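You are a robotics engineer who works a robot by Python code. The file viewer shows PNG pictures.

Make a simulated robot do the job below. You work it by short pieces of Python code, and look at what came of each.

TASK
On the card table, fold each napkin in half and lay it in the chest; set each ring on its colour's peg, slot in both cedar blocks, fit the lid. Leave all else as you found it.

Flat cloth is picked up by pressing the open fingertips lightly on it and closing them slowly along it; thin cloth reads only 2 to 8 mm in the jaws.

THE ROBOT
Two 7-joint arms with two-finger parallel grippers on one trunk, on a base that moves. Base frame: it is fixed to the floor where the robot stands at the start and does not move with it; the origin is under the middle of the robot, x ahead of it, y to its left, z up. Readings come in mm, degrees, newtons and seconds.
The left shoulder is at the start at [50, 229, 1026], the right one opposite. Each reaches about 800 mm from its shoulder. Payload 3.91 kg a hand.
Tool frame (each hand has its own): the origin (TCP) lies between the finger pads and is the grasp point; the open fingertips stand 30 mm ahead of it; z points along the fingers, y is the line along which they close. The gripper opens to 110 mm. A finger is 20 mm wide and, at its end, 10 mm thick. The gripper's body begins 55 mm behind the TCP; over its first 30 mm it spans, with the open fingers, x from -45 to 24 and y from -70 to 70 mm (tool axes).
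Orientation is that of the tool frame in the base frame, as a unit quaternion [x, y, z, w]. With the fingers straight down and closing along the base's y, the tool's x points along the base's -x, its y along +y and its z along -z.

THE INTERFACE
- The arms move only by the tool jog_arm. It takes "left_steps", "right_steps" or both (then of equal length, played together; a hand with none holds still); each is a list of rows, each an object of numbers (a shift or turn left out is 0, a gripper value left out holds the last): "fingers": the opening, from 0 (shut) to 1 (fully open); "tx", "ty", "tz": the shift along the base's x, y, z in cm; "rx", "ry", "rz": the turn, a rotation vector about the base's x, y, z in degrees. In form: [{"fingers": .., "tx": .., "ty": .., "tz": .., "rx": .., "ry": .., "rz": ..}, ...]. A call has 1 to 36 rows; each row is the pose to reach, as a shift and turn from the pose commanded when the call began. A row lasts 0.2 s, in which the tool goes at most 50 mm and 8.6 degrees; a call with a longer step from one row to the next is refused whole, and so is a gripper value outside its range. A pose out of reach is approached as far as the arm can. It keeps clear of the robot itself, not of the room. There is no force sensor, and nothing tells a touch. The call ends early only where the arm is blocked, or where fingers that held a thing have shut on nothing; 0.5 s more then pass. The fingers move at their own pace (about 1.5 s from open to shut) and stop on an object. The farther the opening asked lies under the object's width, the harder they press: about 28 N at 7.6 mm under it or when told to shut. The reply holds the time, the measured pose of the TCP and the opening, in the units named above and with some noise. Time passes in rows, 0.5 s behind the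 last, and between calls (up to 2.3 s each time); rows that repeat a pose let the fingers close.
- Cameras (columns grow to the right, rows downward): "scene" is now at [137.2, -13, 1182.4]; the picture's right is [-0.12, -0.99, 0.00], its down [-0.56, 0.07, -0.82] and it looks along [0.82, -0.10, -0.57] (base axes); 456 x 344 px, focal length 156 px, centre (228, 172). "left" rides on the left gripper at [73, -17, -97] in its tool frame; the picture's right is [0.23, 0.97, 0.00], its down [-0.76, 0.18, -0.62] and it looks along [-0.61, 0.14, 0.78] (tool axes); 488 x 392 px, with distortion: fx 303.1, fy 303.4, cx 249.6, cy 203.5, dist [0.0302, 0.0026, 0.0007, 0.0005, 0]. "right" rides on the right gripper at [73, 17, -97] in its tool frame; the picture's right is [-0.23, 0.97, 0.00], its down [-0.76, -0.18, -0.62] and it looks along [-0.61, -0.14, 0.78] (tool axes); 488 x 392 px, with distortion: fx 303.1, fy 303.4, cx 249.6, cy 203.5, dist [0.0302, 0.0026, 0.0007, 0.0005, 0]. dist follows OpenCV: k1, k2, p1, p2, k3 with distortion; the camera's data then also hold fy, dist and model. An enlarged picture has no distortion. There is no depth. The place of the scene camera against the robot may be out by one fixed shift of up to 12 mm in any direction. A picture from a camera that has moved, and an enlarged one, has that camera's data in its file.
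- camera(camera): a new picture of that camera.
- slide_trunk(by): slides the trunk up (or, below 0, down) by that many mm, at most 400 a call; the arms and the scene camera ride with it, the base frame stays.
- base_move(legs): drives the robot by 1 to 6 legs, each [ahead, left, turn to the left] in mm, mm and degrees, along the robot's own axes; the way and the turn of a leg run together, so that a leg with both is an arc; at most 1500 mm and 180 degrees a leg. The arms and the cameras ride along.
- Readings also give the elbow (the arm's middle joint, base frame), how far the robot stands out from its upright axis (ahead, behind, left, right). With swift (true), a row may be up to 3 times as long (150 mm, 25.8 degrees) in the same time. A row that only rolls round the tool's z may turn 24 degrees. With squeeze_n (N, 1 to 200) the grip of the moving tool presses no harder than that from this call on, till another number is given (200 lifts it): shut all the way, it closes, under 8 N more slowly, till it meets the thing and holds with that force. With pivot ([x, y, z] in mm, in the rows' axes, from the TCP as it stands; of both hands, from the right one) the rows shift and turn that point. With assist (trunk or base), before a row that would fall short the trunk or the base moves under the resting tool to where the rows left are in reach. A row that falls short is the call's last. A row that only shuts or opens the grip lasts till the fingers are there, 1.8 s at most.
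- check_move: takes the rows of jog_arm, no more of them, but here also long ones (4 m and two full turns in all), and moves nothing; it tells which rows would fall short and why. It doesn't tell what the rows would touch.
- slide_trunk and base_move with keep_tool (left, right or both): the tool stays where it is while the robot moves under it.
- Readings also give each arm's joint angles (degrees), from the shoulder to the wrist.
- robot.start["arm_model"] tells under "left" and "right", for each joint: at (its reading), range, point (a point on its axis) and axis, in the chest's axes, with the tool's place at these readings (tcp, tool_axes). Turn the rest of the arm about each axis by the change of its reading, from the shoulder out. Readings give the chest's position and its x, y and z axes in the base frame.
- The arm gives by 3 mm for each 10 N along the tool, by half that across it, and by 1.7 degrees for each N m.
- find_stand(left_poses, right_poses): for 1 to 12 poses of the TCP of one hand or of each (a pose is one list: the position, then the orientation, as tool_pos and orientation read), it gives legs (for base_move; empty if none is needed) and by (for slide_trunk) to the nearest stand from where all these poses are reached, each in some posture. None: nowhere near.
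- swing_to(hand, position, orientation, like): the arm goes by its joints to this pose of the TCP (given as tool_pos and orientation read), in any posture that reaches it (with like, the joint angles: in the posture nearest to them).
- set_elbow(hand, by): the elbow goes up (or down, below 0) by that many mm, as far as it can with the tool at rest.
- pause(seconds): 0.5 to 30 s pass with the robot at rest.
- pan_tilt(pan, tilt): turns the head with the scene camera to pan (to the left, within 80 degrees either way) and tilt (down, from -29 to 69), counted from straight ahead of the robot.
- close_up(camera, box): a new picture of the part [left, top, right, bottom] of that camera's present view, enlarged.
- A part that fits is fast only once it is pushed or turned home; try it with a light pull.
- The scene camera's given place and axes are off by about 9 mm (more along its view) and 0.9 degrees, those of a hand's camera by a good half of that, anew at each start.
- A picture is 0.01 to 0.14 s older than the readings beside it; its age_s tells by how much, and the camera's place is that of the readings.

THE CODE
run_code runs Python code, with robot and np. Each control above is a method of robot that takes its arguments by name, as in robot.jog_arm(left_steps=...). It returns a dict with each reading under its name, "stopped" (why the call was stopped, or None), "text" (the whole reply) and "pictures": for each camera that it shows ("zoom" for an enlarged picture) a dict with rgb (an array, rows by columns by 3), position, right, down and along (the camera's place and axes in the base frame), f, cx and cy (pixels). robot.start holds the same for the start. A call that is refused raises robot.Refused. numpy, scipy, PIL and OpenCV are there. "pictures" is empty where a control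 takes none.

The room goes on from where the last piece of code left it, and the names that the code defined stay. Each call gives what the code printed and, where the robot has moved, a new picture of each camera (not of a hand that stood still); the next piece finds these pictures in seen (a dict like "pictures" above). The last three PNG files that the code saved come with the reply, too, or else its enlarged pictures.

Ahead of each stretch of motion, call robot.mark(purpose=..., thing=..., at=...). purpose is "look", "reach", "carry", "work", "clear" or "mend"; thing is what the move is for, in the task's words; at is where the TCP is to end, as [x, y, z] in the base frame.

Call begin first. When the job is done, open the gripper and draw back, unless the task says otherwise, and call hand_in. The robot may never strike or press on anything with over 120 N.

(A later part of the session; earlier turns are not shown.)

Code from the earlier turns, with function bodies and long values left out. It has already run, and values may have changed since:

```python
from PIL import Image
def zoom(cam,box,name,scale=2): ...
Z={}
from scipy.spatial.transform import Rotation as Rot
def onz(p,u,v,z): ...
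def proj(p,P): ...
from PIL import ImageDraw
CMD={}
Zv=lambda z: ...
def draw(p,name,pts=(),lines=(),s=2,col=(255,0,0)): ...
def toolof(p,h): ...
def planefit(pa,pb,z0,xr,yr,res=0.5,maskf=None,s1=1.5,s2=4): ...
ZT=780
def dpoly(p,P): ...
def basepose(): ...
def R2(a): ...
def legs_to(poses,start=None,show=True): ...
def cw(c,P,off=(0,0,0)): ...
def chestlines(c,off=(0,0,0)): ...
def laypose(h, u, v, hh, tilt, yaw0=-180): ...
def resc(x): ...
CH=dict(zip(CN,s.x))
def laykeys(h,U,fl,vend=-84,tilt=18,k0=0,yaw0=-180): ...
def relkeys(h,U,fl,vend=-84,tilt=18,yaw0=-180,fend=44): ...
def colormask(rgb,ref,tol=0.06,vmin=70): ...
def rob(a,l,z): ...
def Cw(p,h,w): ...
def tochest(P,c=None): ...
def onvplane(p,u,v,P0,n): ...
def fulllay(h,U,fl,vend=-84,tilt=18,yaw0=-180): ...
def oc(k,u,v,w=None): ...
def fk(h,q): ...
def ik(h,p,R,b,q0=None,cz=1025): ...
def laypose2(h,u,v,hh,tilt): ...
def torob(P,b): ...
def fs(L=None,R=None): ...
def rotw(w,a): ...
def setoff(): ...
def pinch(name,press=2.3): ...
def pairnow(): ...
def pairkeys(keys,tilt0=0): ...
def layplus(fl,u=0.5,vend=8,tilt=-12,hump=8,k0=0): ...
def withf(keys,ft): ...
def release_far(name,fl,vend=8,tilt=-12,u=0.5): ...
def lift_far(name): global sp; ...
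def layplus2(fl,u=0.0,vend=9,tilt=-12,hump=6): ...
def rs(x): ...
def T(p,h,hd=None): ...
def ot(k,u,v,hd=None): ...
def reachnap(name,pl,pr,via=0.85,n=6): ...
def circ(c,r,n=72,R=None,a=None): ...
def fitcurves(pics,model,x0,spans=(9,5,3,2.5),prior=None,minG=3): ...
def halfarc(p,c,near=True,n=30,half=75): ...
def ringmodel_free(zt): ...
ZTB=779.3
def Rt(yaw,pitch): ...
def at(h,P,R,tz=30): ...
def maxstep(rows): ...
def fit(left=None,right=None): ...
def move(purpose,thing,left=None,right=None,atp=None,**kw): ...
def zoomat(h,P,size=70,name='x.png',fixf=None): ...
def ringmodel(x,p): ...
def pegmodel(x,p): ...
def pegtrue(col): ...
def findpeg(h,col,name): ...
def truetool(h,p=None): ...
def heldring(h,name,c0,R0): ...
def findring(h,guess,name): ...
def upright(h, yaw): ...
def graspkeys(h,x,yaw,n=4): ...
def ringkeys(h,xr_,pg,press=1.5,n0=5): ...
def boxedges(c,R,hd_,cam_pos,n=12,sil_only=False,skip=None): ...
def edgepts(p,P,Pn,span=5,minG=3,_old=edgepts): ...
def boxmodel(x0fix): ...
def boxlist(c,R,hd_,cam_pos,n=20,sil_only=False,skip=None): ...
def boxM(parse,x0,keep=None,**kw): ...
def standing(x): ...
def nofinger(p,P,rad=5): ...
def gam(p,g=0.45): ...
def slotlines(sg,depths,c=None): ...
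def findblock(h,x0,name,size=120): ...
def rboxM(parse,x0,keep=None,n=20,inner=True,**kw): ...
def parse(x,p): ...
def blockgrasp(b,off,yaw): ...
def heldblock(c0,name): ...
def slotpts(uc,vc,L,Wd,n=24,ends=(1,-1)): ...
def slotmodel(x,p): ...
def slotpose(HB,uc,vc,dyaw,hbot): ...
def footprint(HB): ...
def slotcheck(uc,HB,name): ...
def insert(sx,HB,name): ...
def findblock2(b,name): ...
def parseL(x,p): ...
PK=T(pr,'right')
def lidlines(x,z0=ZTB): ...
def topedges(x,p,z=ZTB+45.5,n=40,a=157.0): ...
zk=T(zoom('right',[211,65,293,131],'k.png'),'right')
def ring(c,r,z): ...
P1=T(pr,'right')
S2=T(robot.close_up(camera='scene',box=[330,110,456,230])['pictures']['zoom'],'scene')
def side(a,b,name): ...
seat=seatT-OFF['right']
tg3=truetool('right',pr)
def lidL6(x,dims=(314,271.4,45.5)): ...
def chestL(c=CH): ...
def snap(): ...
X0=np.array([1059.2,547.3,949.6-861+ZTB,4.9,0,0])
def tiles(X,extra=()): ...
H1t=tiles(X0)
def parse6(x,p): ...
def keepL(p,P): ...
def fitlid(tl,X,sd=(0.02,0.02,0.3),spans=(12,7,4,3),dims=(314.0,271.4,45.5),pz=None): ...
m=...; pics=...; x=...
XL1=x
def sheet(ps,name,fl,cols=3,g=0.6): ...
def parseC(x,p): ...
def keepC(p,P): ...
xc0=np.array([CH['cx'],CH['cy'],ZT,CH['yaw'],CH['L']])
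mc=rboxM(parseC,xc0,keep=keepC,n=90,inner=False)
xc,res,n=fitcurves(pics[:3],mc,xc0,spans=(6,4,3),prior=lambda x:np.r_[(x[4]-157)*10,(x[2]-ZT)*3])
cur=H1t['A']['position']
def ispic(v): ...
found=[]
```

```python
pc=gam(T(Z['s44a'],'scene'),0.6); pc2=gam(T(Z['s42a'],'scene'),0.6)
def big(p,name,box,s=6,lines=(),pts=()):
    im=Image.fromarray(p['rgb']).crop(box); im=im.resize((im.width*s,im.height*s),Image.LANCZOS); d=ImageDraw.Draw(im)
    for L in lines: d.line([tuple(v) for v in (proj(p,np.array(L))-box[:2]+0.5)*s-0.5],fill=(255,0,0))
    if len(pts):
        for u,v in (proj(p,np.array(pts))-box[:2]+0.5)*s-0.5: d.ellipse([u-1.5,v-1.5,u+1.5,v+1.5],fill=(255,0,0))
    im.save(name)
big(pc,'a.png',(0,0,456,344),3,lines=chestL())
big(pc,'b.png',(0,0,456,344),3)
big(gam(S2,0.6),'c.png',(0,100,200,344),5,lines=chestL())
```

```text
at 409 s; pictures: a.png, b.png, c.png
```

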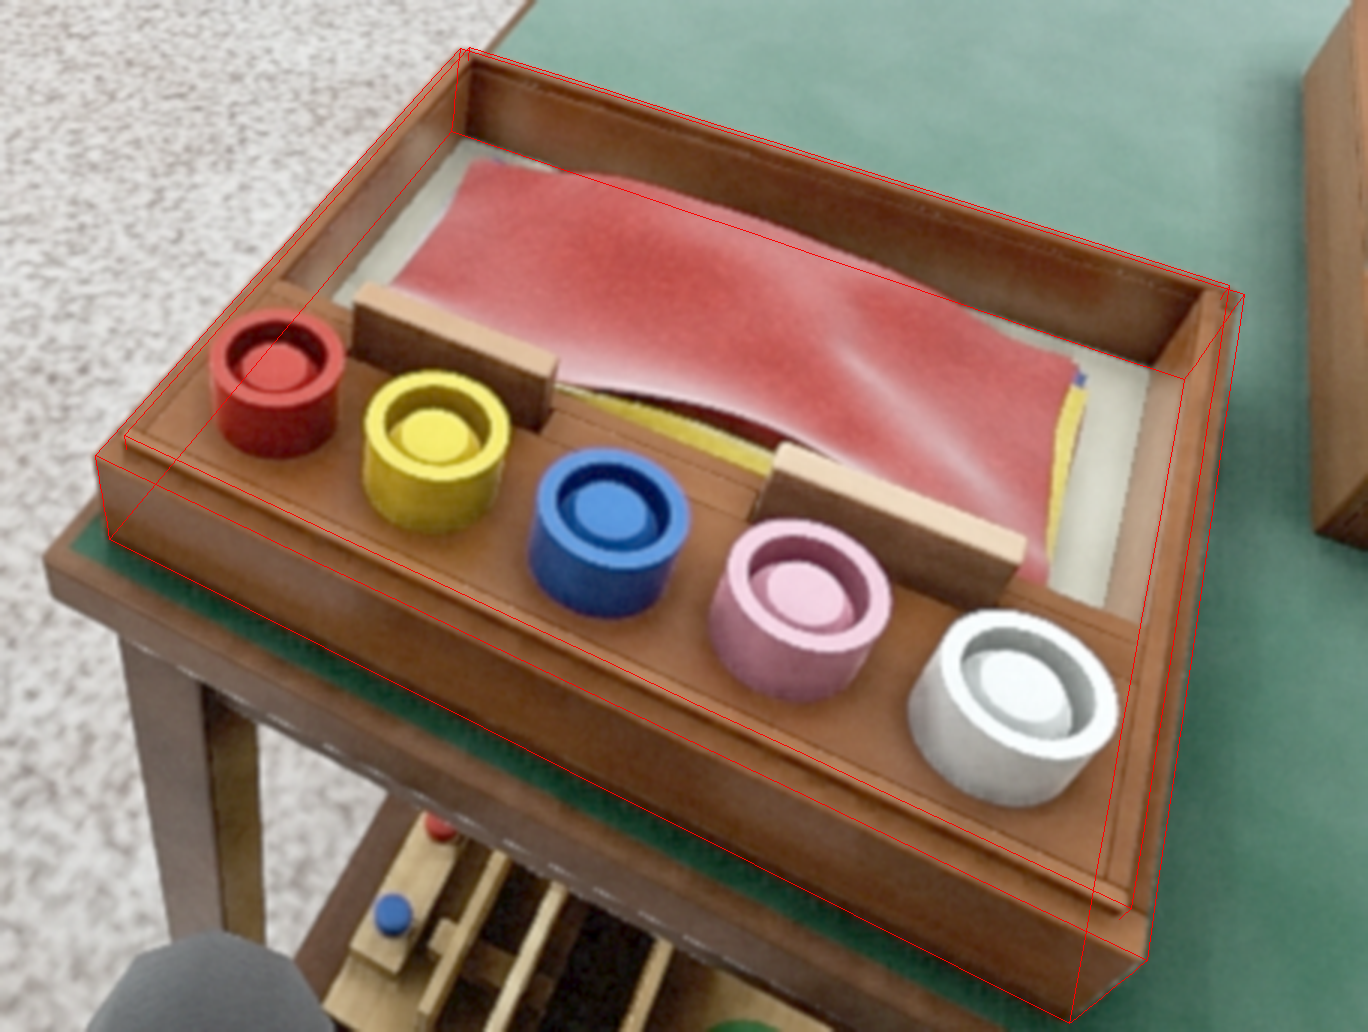

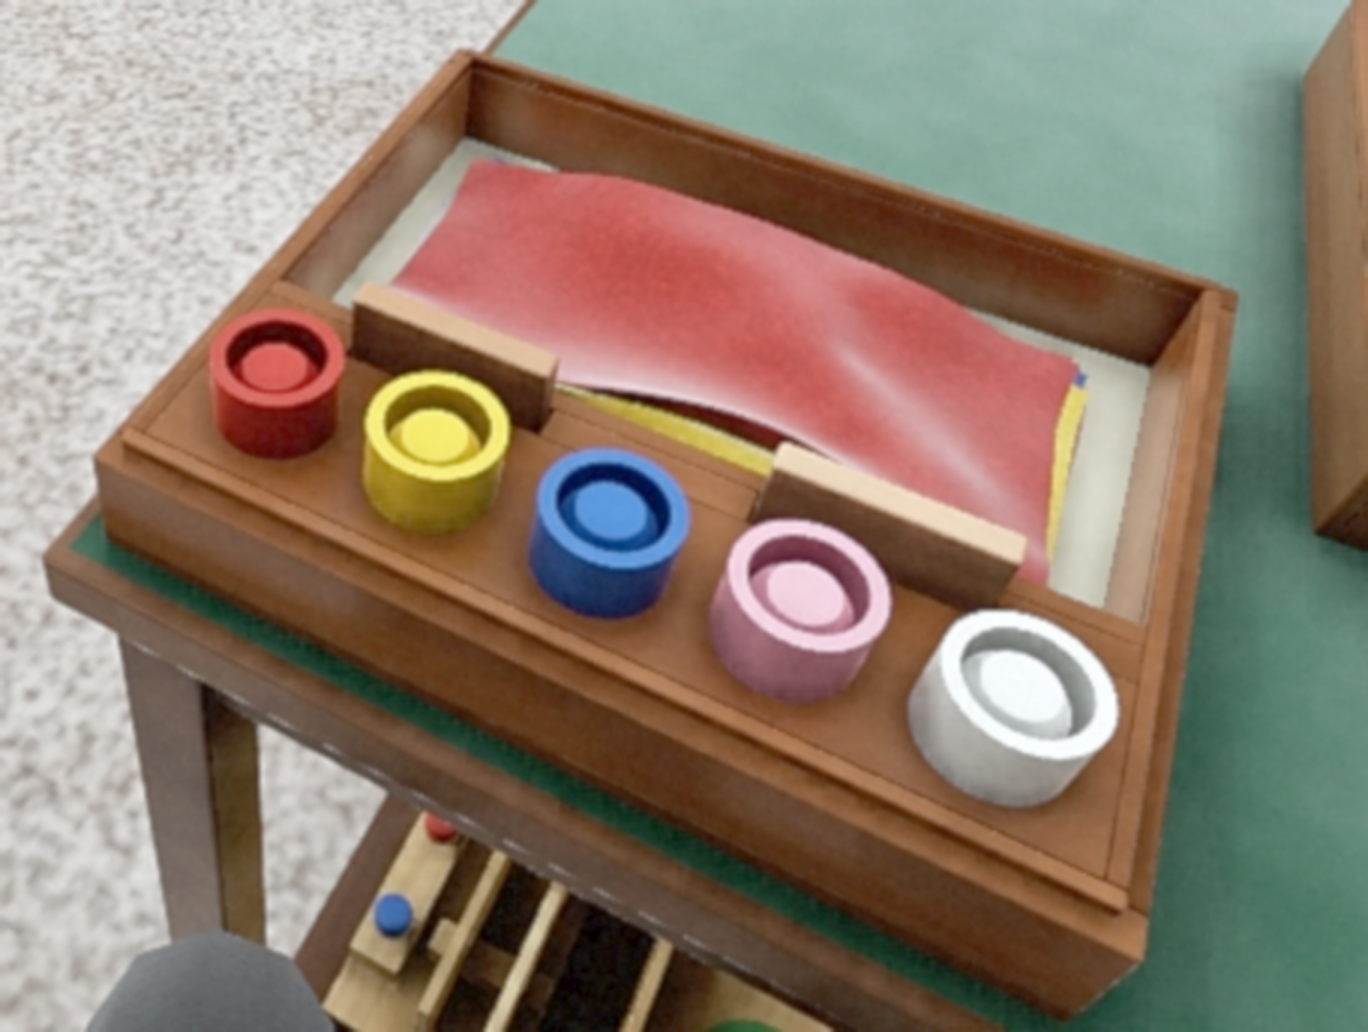

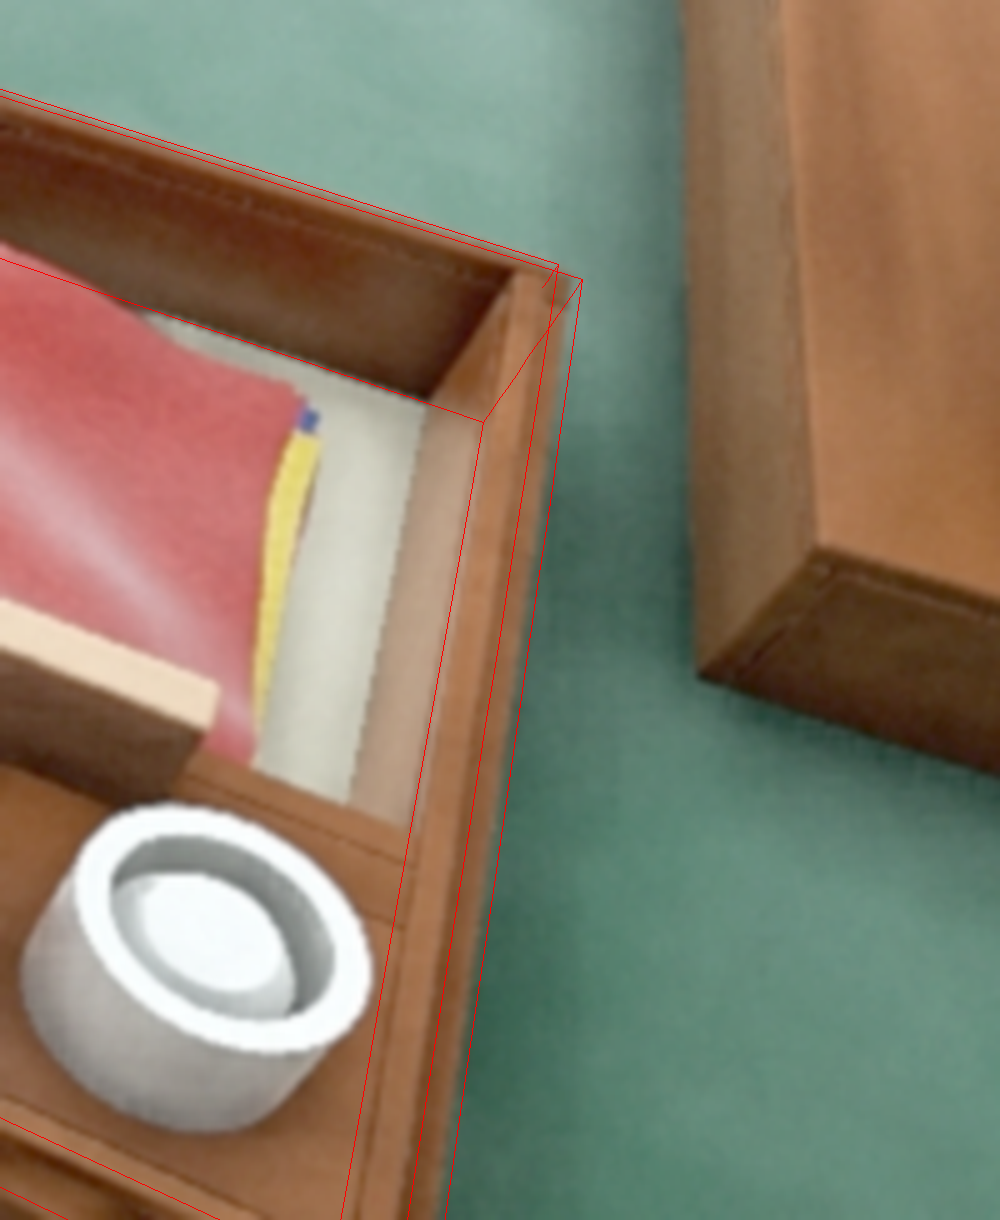

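```python
def keepC2(p,P):
    uv=proj(p,P); Hh,Ww=p['rgb'].shape[:2]
    ok=(uv[:,0]>4)&(uv[:,0]<Ww-4)&(uv[:,1]>4)&(uv[:,1]<Hh-4)
    q=Rot.from_euler('z',-CH['yaw'],degrees=True).apply(P-[CH['cx'],CH['cy'],0])
    return ok&~((q[:,0]>140)&(q[:,1]>55)&(q[:,1]<110))
def fitbox(pics,x0,free,keep,spans=(4,3,2.5),n=70):
    x0=np.array(x0,float); free=list(free)
    def ex(y): x=x0.copy(); x[free]=y; return x
    m=rboxM(parse6,x0,keep=keep,n=n,inner=False)
    y,res,nn=fitcurves(pics,lambda y,p:m(ex(y),p),x0[free],spans=spans)
    return ex(y),res,nn,m
c0=[CH['cx']+1.3,CH['cy'],ZT,CH['yaw'],0,0,314,272,45.5]
for pp in(pc,pc2):
  for fr in[(0,1,3,6,7),(0,1,3,6,7,8),(0,1,3,4,5,6,7,8)]:
    xc,res,nn,mc=fitbox([pp],c0,fr,keepC2); print(xc,round(res,2),nn)
xc,res,nn,mc=fitbox([pc],c0,(0,1,3,6,7,8),keepC2)
big(pc,'a.png',(0,0,456,344),3,pts=mc(xc,pc)[0])
print('lid')
for fr in[(0,1,3,6,7,8),(0,1,3,4,5,6,7,8),(0,1,2,3,4,5)]:
    xx=XL1.copy(); 
    if 4 not in fr: xx[4:6]=0
    if 6 not in fr: xx[6:8]=xc[6:8]
    xl,res,nn,ml=fitbox(pics,xx,fr,keepL,spans=(6,4,3)); print(xl,round(res,2),nn)
```

```text
[1059.43  549.02  780.      4.81    0.      0.    314.64  271.23   45.5 ] 0.14 [296]
[1059.48  548.79  780.      4.81    0.      0.    314.9   271.66   45.18] 0.14 [296]
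[1059.39  548.93  780.      4.85    0.2    -0.17  314.38  271.88   45.59] 0.13 [296]
[1059.46  549.21  780.      4.78    0.      0.    314.53  271.03   45.5 ] 0.12 [264]
[1059.39  549.6   780.      4.78    0.      0.    314.08  270.3    46.03] 0.12 [264]
[1059.34  549.61  780.      4.8     0.14   -0.11  313.88  270.65   46.15] 0.11 [265]
lid
[1062.22  548.21  867.43    4.63    0.      0.    314.58  272.15   45.73] 0.35 [61, 35, 40, 71, 57, 44, 85]
[1061.9   547.93  867.43    4.91    0.47   -0.26  314.    274.31   46.02] 0.09 [61, 49, 39, 71, 62, 47, 86]
[1061.95  548.7   866.73    4.91    0.44   -0.27  314.9   271.66   46.02] 0.1 [61, 49, 39, 60, 38, 47, 82]
at 409 s; pictures: a.png
```

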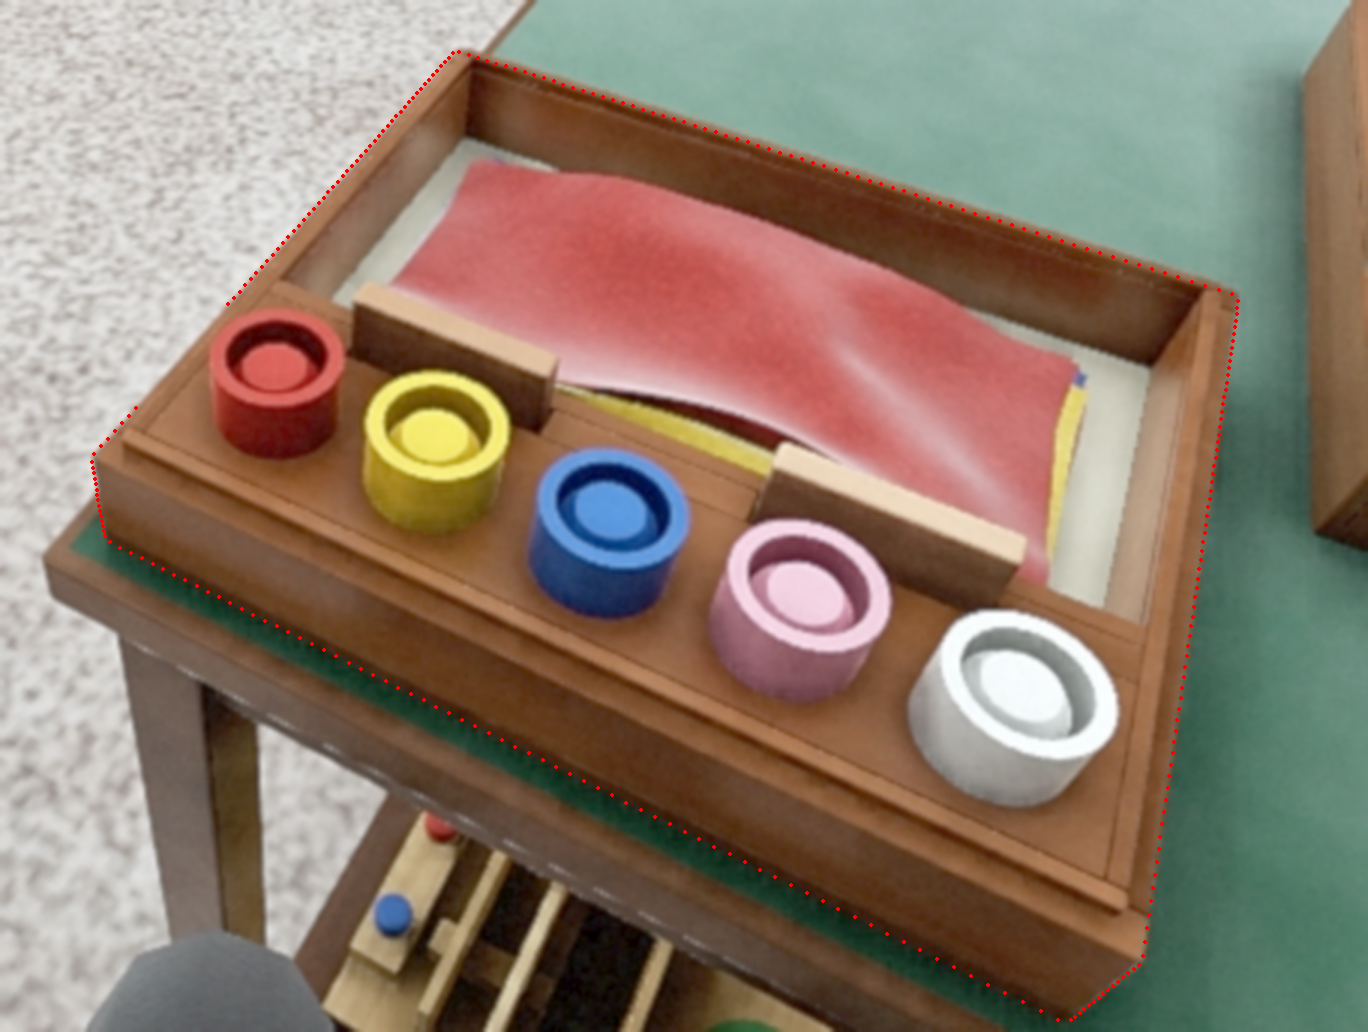

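```python
for k,p in H1t.items(): print(k,np.round(p['position'],2),np.round(p['along'],4).tolist(),p['f'],p['cx'],p['cy'])
def keepR(p,P):
    uv=proj(p,P); d=(P-p['position'])@p['along']; c=(P-p['position'])@p['right']
    return nofinger(p,P)&(uv[:,1]<(305-uv[:,0]*0.16-10))&(d>30)&(abs(c/d)<0.9)&(uv[:,0]>4)&(uv[:,1]>4)
x0=[745.3,276.2,ZTB,98.0,0,0,314,274,45.5]
for fr in [(0,1,3,7),(0,1,2,3,7)]:
    xr,res,nn,mr=fitbox([PK,P1],x0,fr,keepR,spans=(5,3,2.5),n=160); print(xr,res,nn)
sheet([PK,P1],'a.png',lambda p:dict(pts=mr(xr,p)[0]),cols=2,g=1)
# knob by two views
def knob(x,p):
    # silhouette of a rounded disc: x=(cx,cy,ztop,R)
    a=np.radians(np.linspace(0,360,48,endpoint=False)); e=np.stack([np.cos(a),np.sin(a),0*a],1); t=np.stack([-np.sin(a),np.cos(a),0*a],1)
    rr=2.5; Q=e*(x[3]-rr)+[x[0],x[1],x[2]-rr]; N=np.cross(Q-p['position'],t); N/=np.linalg.norm(N,axis=1,keepdims=True); N*=np.sign((N*e).sum(1,keepdims=True))
    k=e[:,1]>-0.1; P=(Q+rr*N)[k]; return P,P+N[k]
xk,res,nn=fitcurves([PK,P1,zk],knob,[744.1,277.3,855,16],spans=(4,3,2)); print(xk,res,nn)
```

```text
A [ 989.58  885.53 1160.1 ] [0.3957, -0.5663, -0.723] 939.2 330.0 169.0
B [ 989.58  885.53 1160.1 ] [0.3957, -0.5663, -0.723] 939.2 -366.0 -137.0
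M [ 989.58  885.53 1160.1 ] [0.3957, -0.5663, -0.723] 939.2 48.0 19.0
C [ 989.58  885.53 1160.1 ] [0.3957, -0.5663, -0.723] 939.2 84.0 475.0
D [ 989.58  885.53 1160.1 ] [0.3957, -0.5663, -0.723] 939.2 -450.0 325.0
E [ 989.58  885.53 1160.1 ] [0.3957, -0.5663, -0.723] 939.2 -510.0 121.0
F [ 989.58  885.53 1160.1 ] [0.3957, -0.5663, -0.723] 939.2 264.0 379.0
[745.25 277.11 779.3   98.04   0.     0.   314.   274.48  45.5 ] 0.12844300223223215 [255, 38]
[745.18 277.99 778.48  97.99   0.     0.   314.   275.64  45.5 ] 0.12404241524839059 [255, 38]
[744.21 278.34 853.58  15.93] 0.4486801407122593 [20, 19, 25]
at 409 s; pictures: a.png
```

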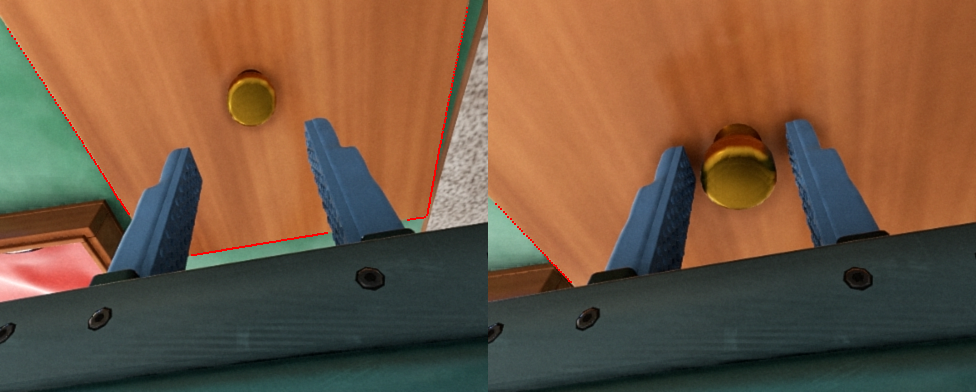

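```python
p,R=CMD['right']; print(p)
R1=Rot.from_rotvec([-0.2,0.15,-0.08],degrees=True)*R; p1=p+[-2.1,0.3,-31]
r=move('carry','lid',right=[(1,p+[-1.5,0.2,-8],R1,None),(2,p+[-2.1,0.3,-20],R1,None),(3,p+[-2.1,0.3,-28],R1,None),(4,p1,R1,None)],atp=seat+[-2.1,0.3,0])
pr=robot.camera(camera='right')['pictures']['right']; tg4=truetool('right',pr); print(tg4[0],tg4[1].as_euler('zyx',degrees=True))
X1=XL1[:6]+np.r_[tg4[0]-tg3[0],0,0,0]
H2t=tiles(X1); pics=[gam(p,0.6) for p in H2t.values()]
XL2,res,nn,ml=fitbox(pics,np.r_[X1,XL1[6:]],(0,1,2,3,4,5),keepL,spans=(8,5,3)); print(XL2,res,nn)
sheet(pics,'a.png',lambda p:dict(pts=ml(XL2,p)[0]),g=1)
big(pics[0],'b.png',(120,40,400,330),4); big(pics[1],'c.png',(100,80,400,344),4)
```

```text
[1059.13  548.18  954.2 ]
check: every row is in reach
left [1340.3  791.8  975.5] yaw -145.3 z [-0.002, -0.001, -1.0] w 57.4 J [113, 54, -91, 111, 109, -102, -32] elb [1441.1, 1067.1, 1097.9]
right [1056.2  549.7  923.2] yaw -175.3 z [0.006, 0.0, -1.0] w 31.2 J [111, 38, -100, 104, -73, 89, 4] elb [756.0, 522.0, 1112.0]
t 410.7 base [924.1, 991.2, -55.2] chest [923.2, 990.6, 1022.6] out [520.0, 300.0, 530.0, 470.0] stopped None
[1057.07  548.57  918.61] [  -4.64    0.35 -179.92]
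[1059.24  549.    836.56    4.98    0.45   -0.16  314.    274.31   46.02] 0.09070511472672738 [63, 53, 42, 73, 62, 47, 87]
at 411 s; pictures: scene, right, a.png, b.png, c.png
```

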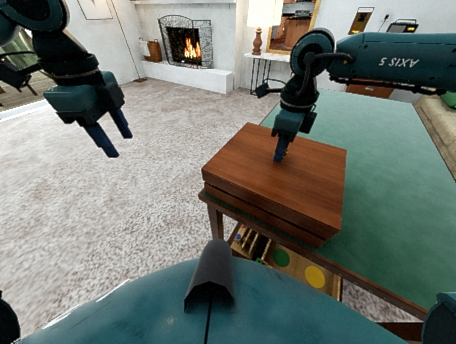

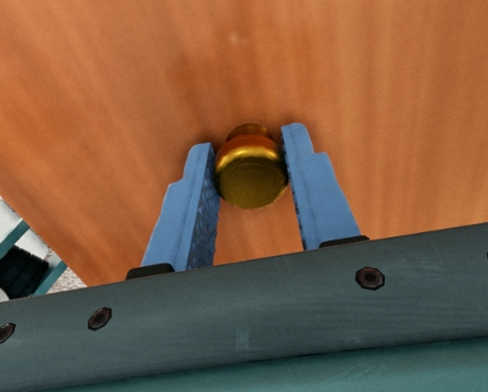

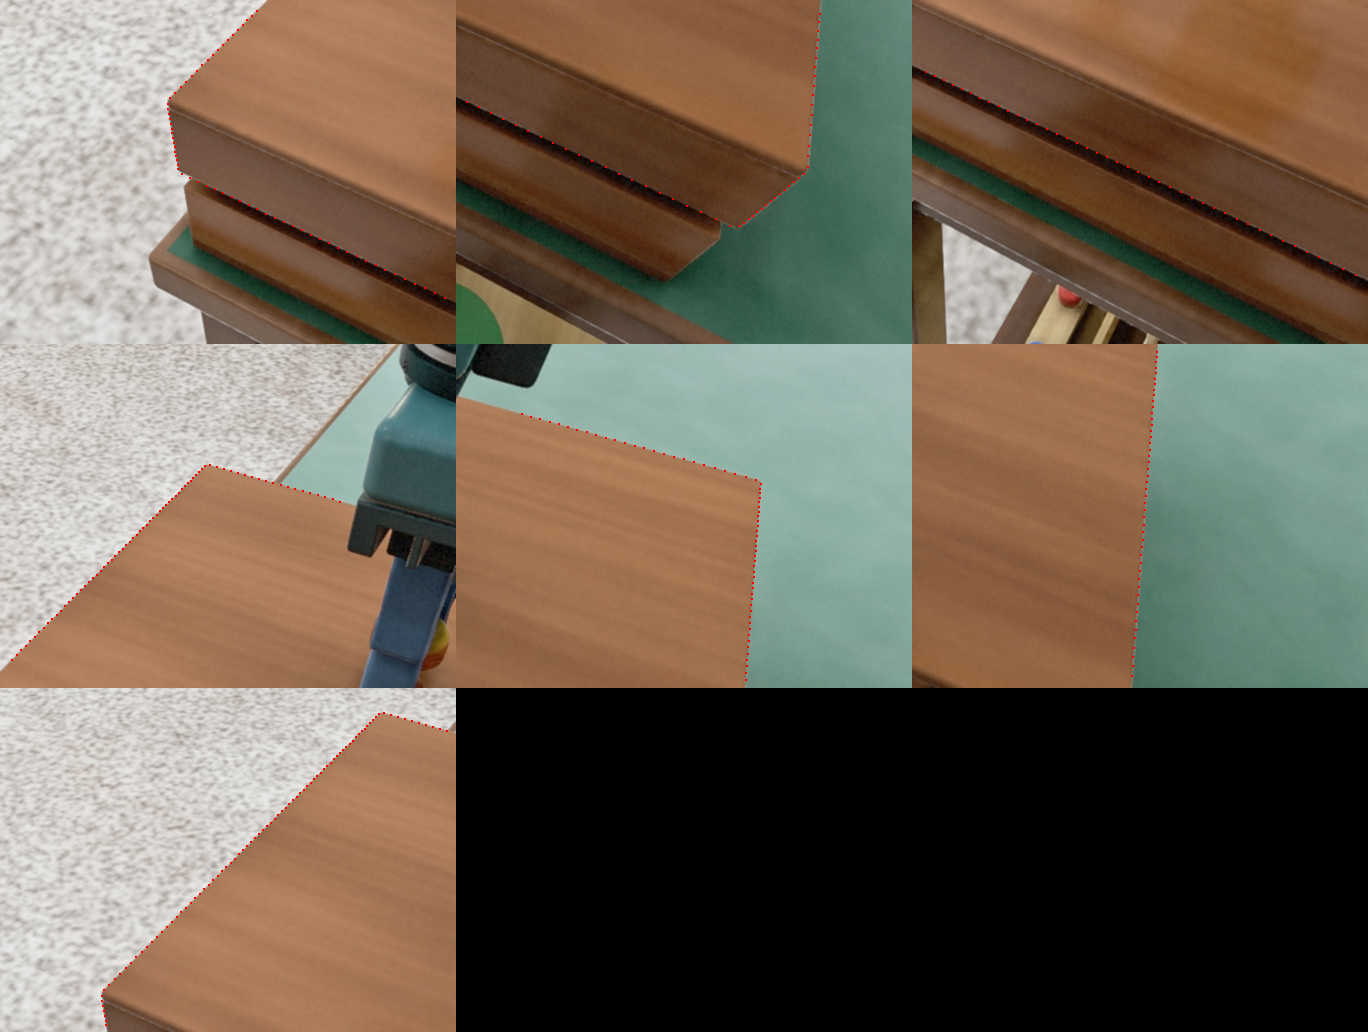

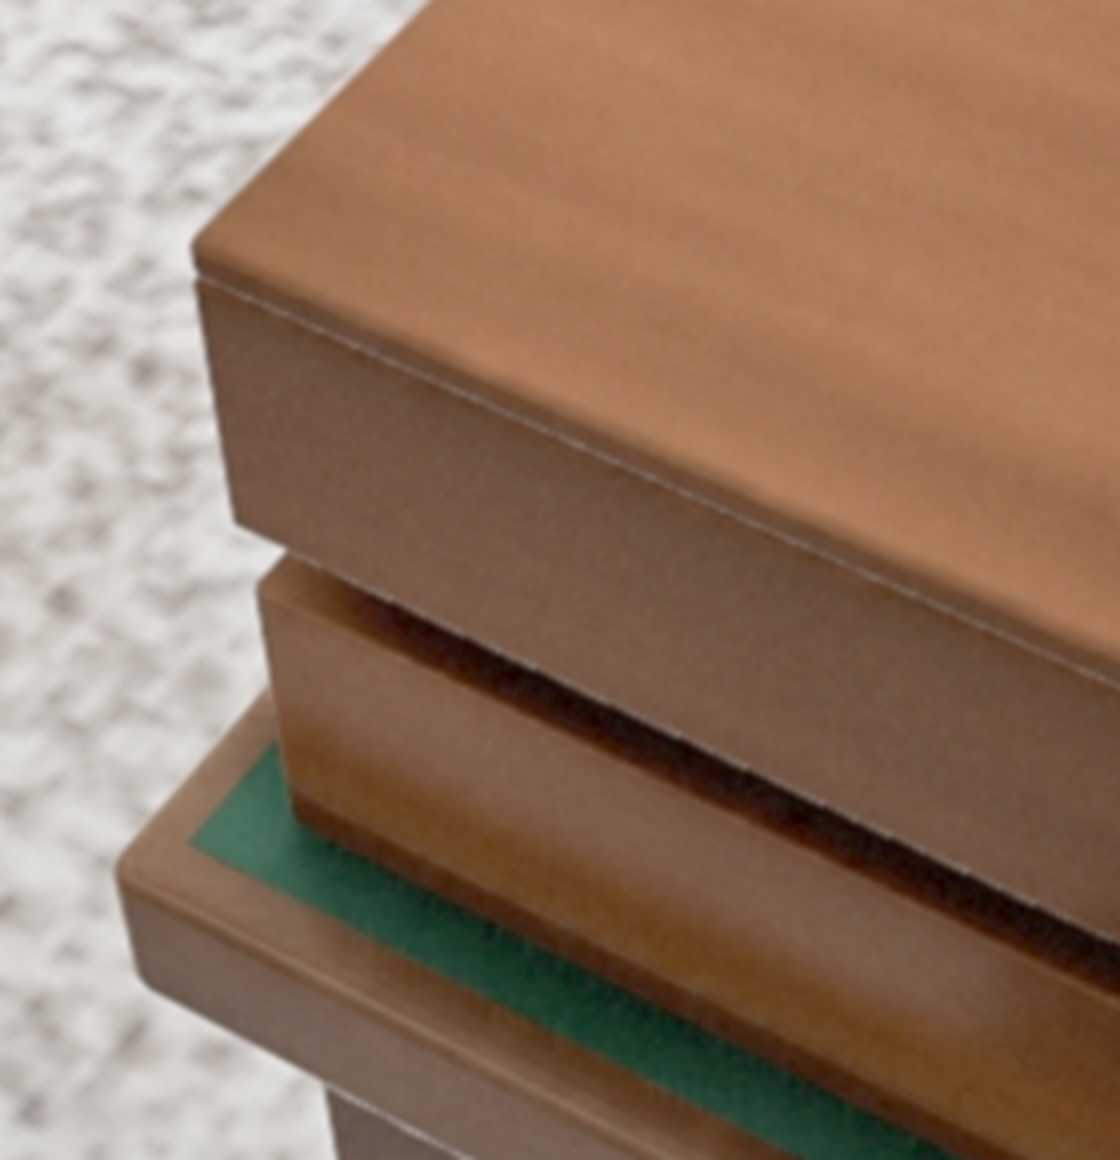

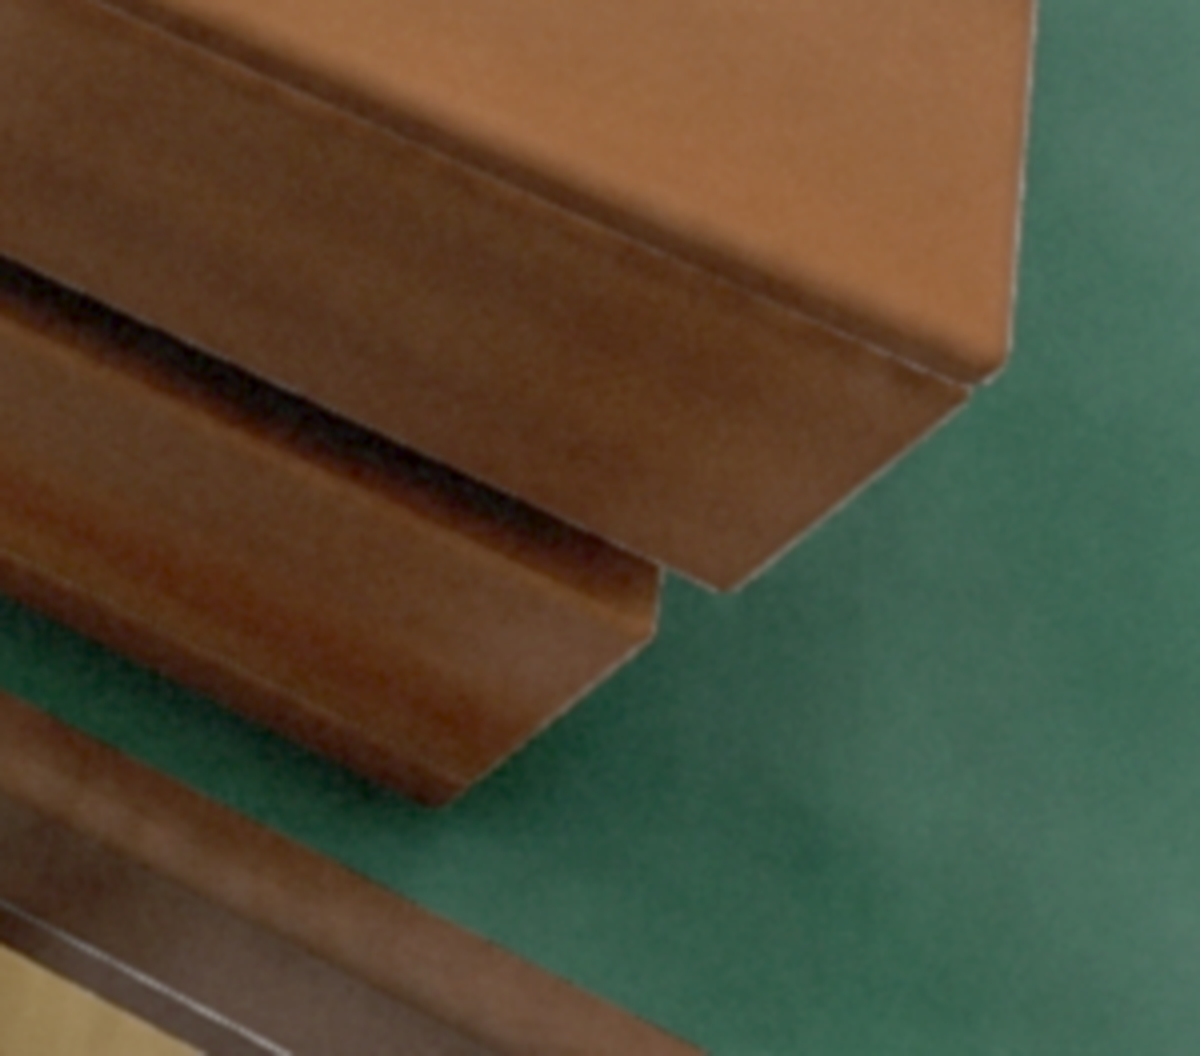

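```python
zl=T(zoom('left',[174,196,256,262],'a.png'),'left')
big(zl,'b.png',(0,0,488,392),2,lines=lidL6(XL2[:6],XL2[6:])+chestL())
print(zl['position'])
```

```text
[1390.75  850.57 1078.08]
at 411 s; pictures: a.png, b.png
```

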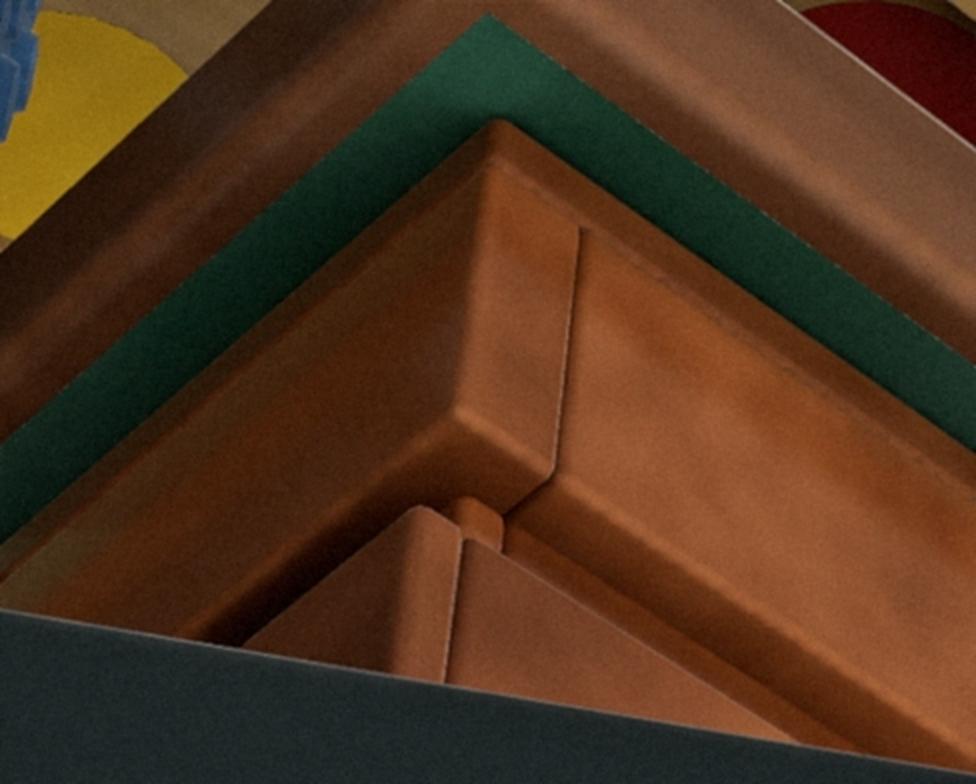

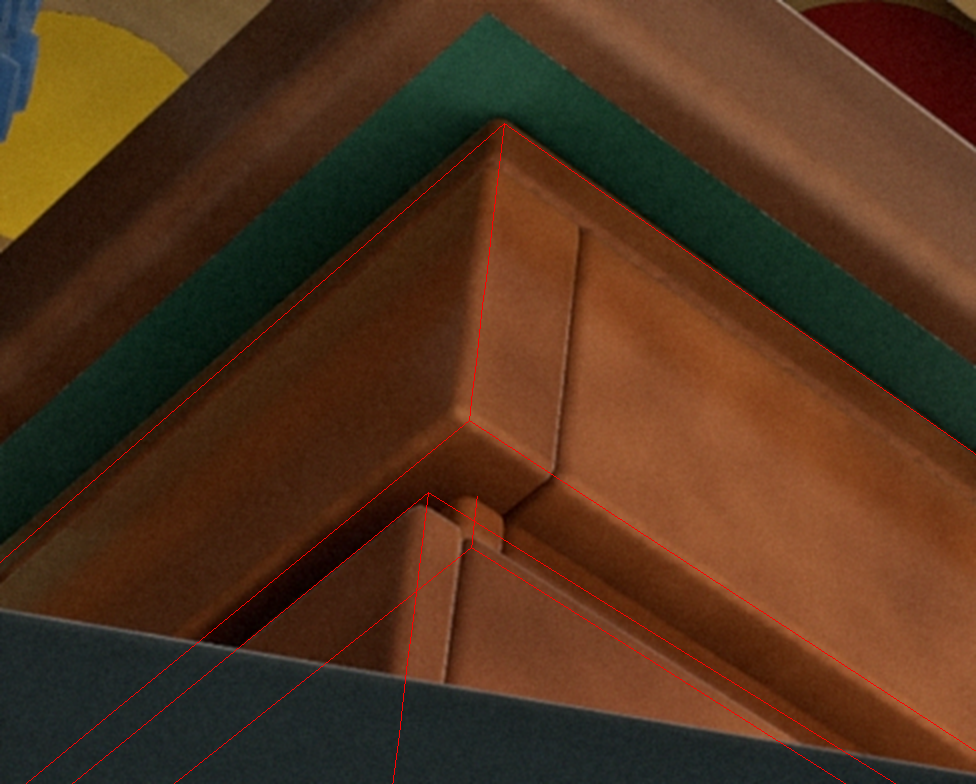

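```python
zg=gam(zl,0.6)
big(zg,'a.png',(170,180,330,350),7)
def ch(u,v,h): return tochest(onz(zl,u/2-0.25,v/2-0.25,ZT+h))
for nm,a in dict(bot=(498,116,0),sh=(457,413,45.5),seam=(555,473,45.5),lipfoot=(465,494,45.5),lipseam=(503,517,45.5),lid=(420,503,56.5),lidseam=(463,535,56.5)).items(): print(nm,ch(*a))
```

```text
bot [157.33 136.88   0.  ]
sh [157.02 137.18  45.5 ]
seam [157.42 125.15  45.5 ]
lipfoot [149.2  129.65  45.5 ]
lipseam [149.34 124.91  45.5 ]
lid [154.4  138.27  56.5 ]
lidseam [153.91 132.63  56.5 ]
at 411 s; pictures: a.png
```

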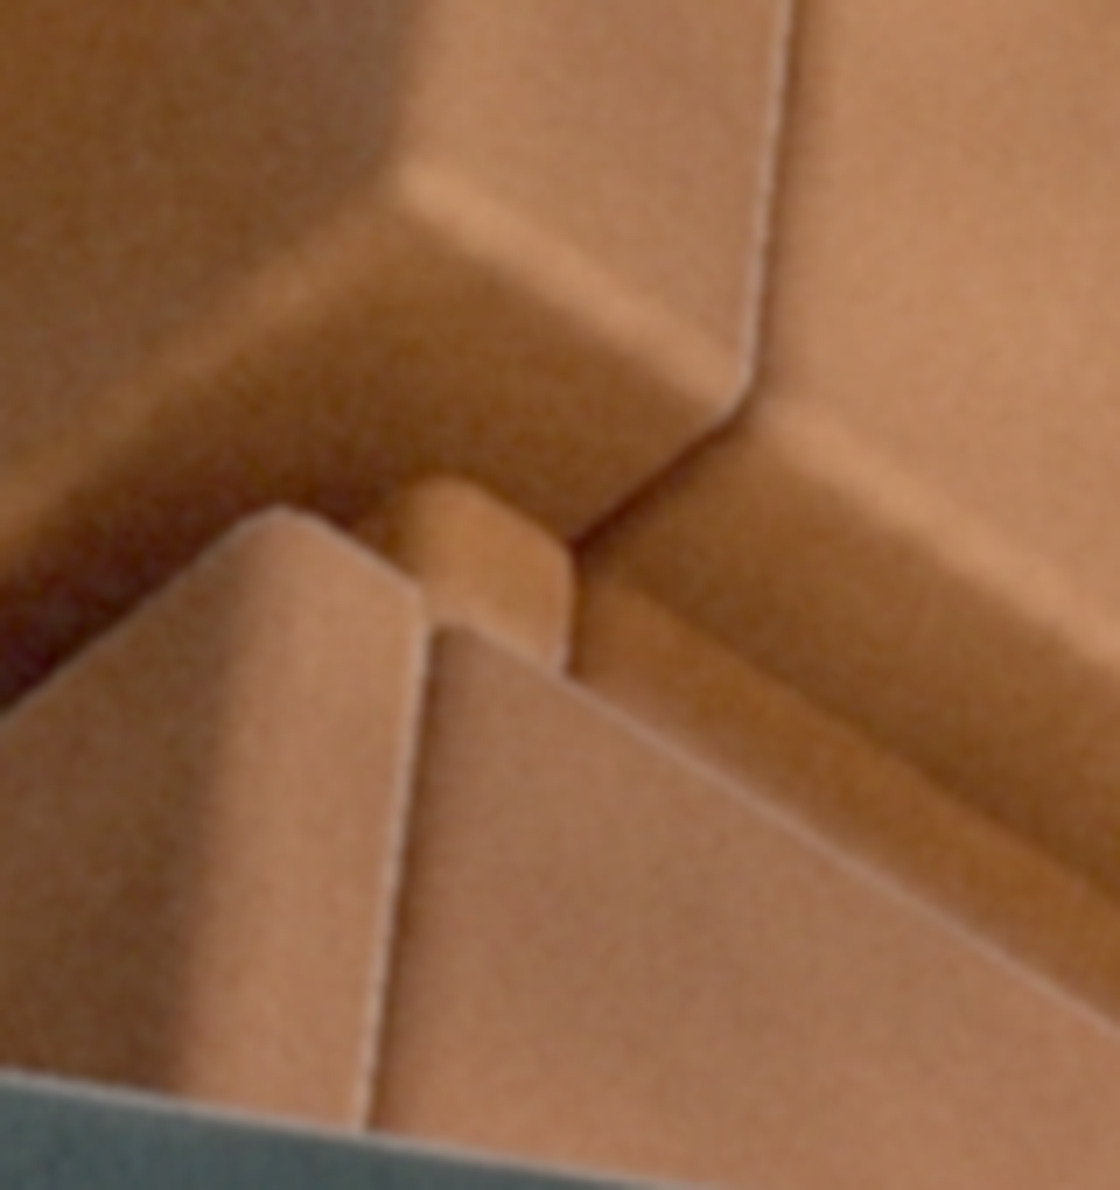

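```python
p,R=CMD['right']; print(p)
R2=Rot.from_rotvec([-0.15,0.05,-0.15],degrees=True)*R; d=np.array([0.4,-1.4,0])
r=move('carry','lid',right=[(1,p+d+Zv(-1),R2,None),(2,p+d+Zv(-3.5),R2,None),(3,p+d+Zv(-7),R2,None),(4,p+d+Zv(-11.5),R2,None)])
pr=robot.camera(camera='right')['pictures']['right']; tg5=truetool('right',pr); print(tg5[0],tg5[1].as_euler('zyx',degrees=True),'err',toolof(pr,'right')[0]-CMD['right'][0])
P5=T(pr,'right')
X2=XL2[:6]+np.r_[tg5[0]-tg4[0],0,0,0]
H3t=tiles(X2); pics=[gam(p,0.6) for p in H3t.values()]
XL3,res,nn,ml=fitbox(pics,np.r_[X2,XL1[6:]],(0,1,2,3,4,5),keepL,spans=(8,5,3)); print(XL3,res,nn)
sheet(pics,'a.png',lambda p:dict(pts=ml(XL3,p)[0]),g=1)
zl2=T(zoom('left',[174,196,256,262],'b.png'),'left')
```

```text
[1057.03  548.48  923.2 ]
check: every row is in reach
left [1340.3  791.7  975.5] yaw -145.3 z [-0.002, -0.001, -1.0] w 57.4 J [113, 54, -91, 111, 109, -102, -32] elb [1441.1, 1067.1, 1097.9]
right [1056.8  548.2  912.4] yaw -175.6 z [0.002, -0.008, -1.0] w 31.2 J [110, 38, -101, 104, -75, 88, 5] elb [757.1, 521.1, 1108.0]
t 411.8 base [924.1, 991.2, -55.2] chest [923.2, 990.5, 1022.6] out [520.0, 300.0, 530.0, 470.0] stopped None
[1057.62  546.88  907.88] [ -4.26   0.22 179.56] err [0.91 0.55 0.7 ]
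[1059.7   546.74  825.87    4.63    0.03   -0.25  314.    274.31   46.02] 0.13148915790244992 [63, 53, 41, 74, 63, 47, 89]
at 412 s; pictures: scene, right, a.png, b.png
```

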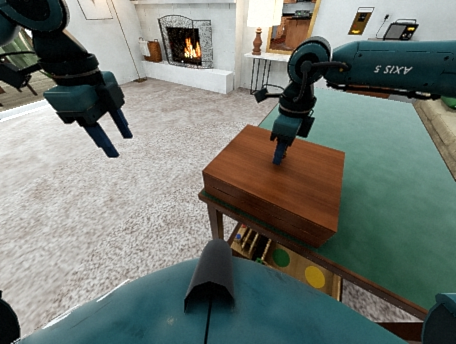

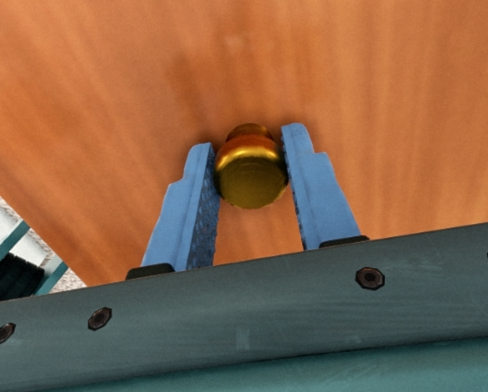

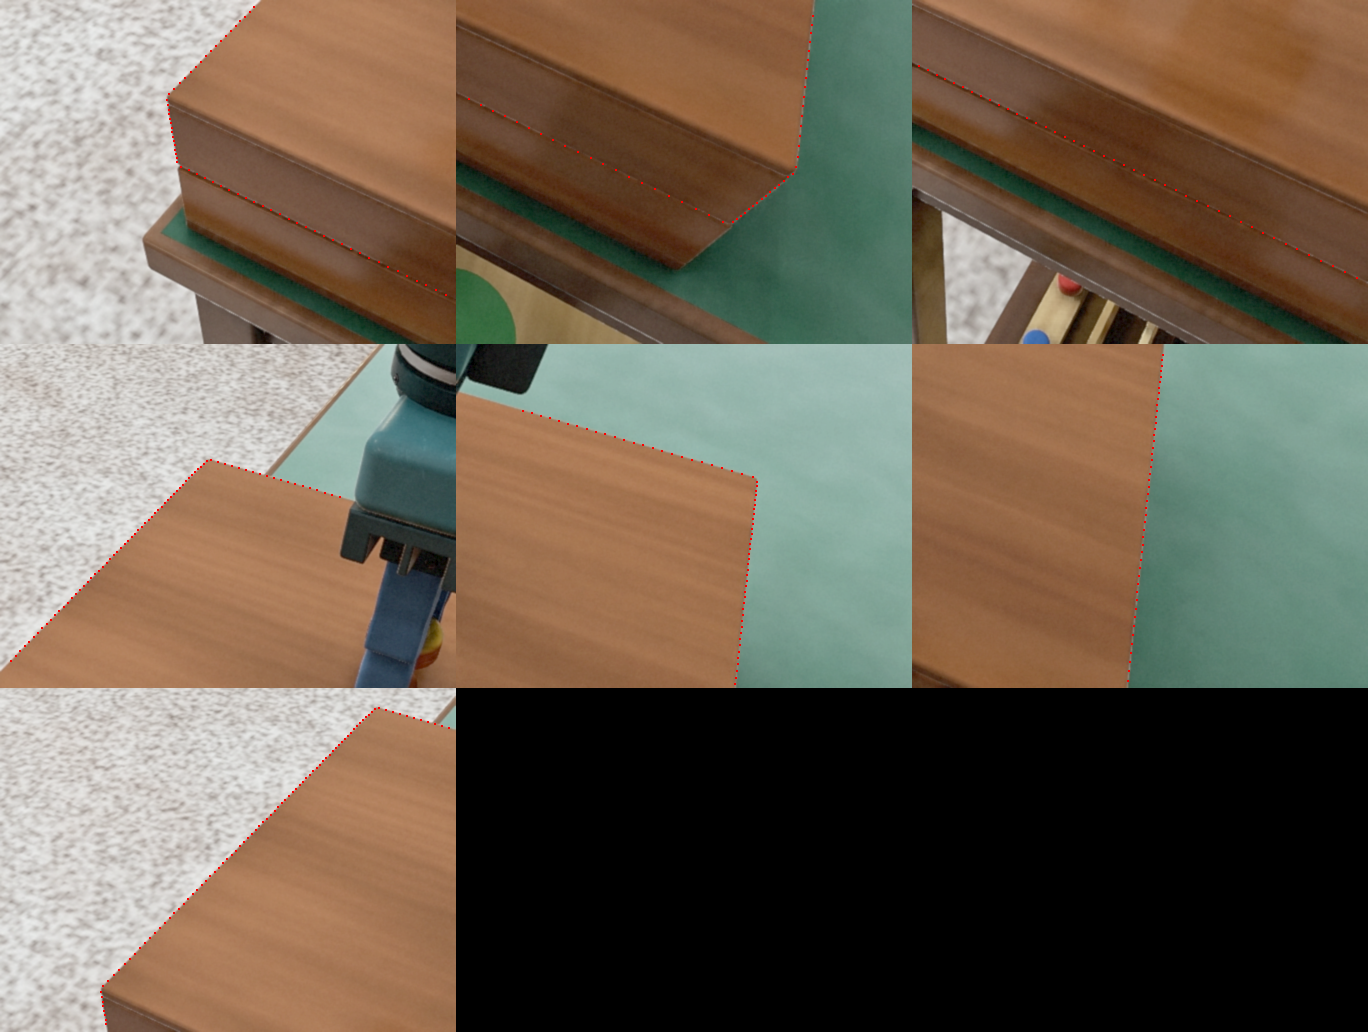

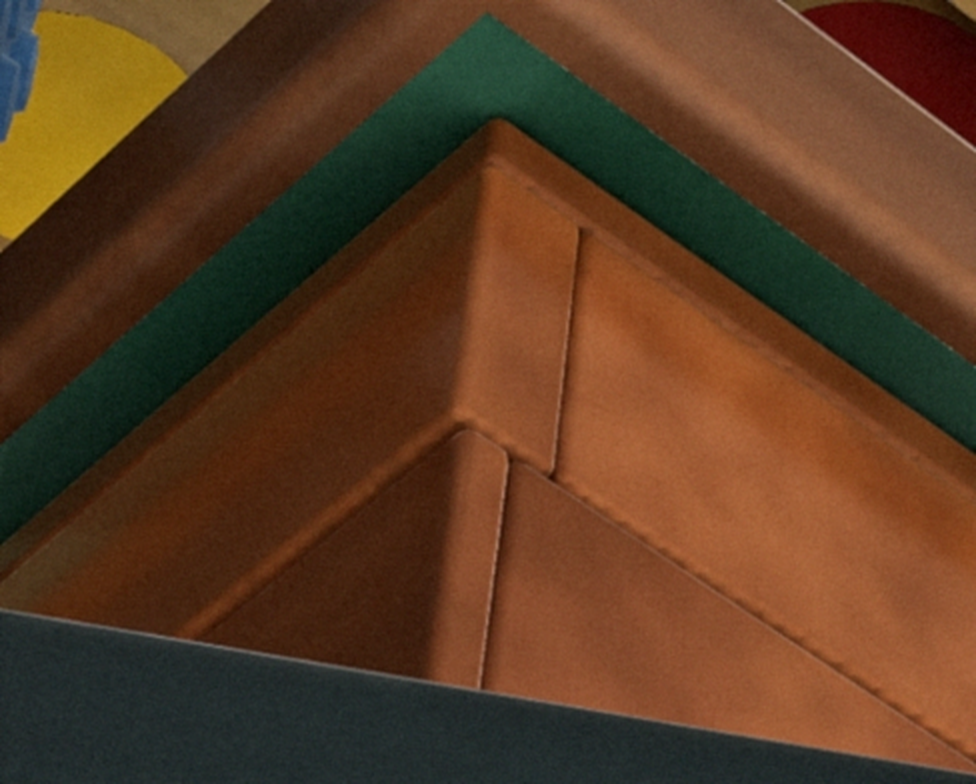

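```python
ps0,Rs0=CMD['right']; ps0=ps0.copy()
r=move('work','lid',right=[(1,ps0+Zv(-3),Rs0,None),(2,ps0+Zv(-6.5),Rs0,None),(3,ps0+Zv(-9),Rs0,None)])
def meas(X,name):
    pr=robot.camera(camera='right')['pictures']['right']; t=truetool('right',pr); print('tool',t[0],'err',toolof(pr,'right')[0]-CMD['right'][0])
    Ht=tiles(X2); pics=[gam(p,0.6) for p in Ht.values()]
    XL,res,nn,ml=fitbox(pics,X,(0,1,2,3,4,5),keepL,spans=(8,5,3)); print('lid',XL[:6],round(res,2),nn)
    z=T(robot.close_up(camera='left',box=[174,196,256,262])['pictures']['zoom'],'left')
    im=np.concatenate([pics[0]['rgb'],pics[1]['rgb'],gam(z,0.6)['rgb'][:344]],1)
    Image.fromarray(im).save(name); return XL,Ht,z,T(pr,'right')
XL4,H4t,zl3,P6=meas(XL3,'a.png')
side(P5,P6,'b.png')
```

```text
check: every row is in reach
left [1339.9  792.4  975.7] yaw -145.3 z [-0.001, -0.003, -1.0] w 57.4 J [113, 54, -91, 111, 109, -102, -32] elb [1441.1, 1067.1, 1097.9]
right [1056.7  548.1  911.8] yaw -175.8 z [0.009, -0.014, -1.0] w 31.2 J [110, 38, -101, 104, -75, 88, 5] elb [755.8, 519.9, 1107.0]
t 412.7 base [924.1, 991.2, -55.2] chest [923.0, 991.4, 1022.7] out [520.0, 300.0, 530.0, 470.0] stopped None
tool [1057.48  546.8   906.91] err [0.77 0.47 8.73]
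lid [1059.44  546.88  825.11    4.64    0.18   -0.08] 0.17 [63, 51, 44, 73, 62, 47, 89]
at 413 s; pictures: scene, a.png, b.png
```

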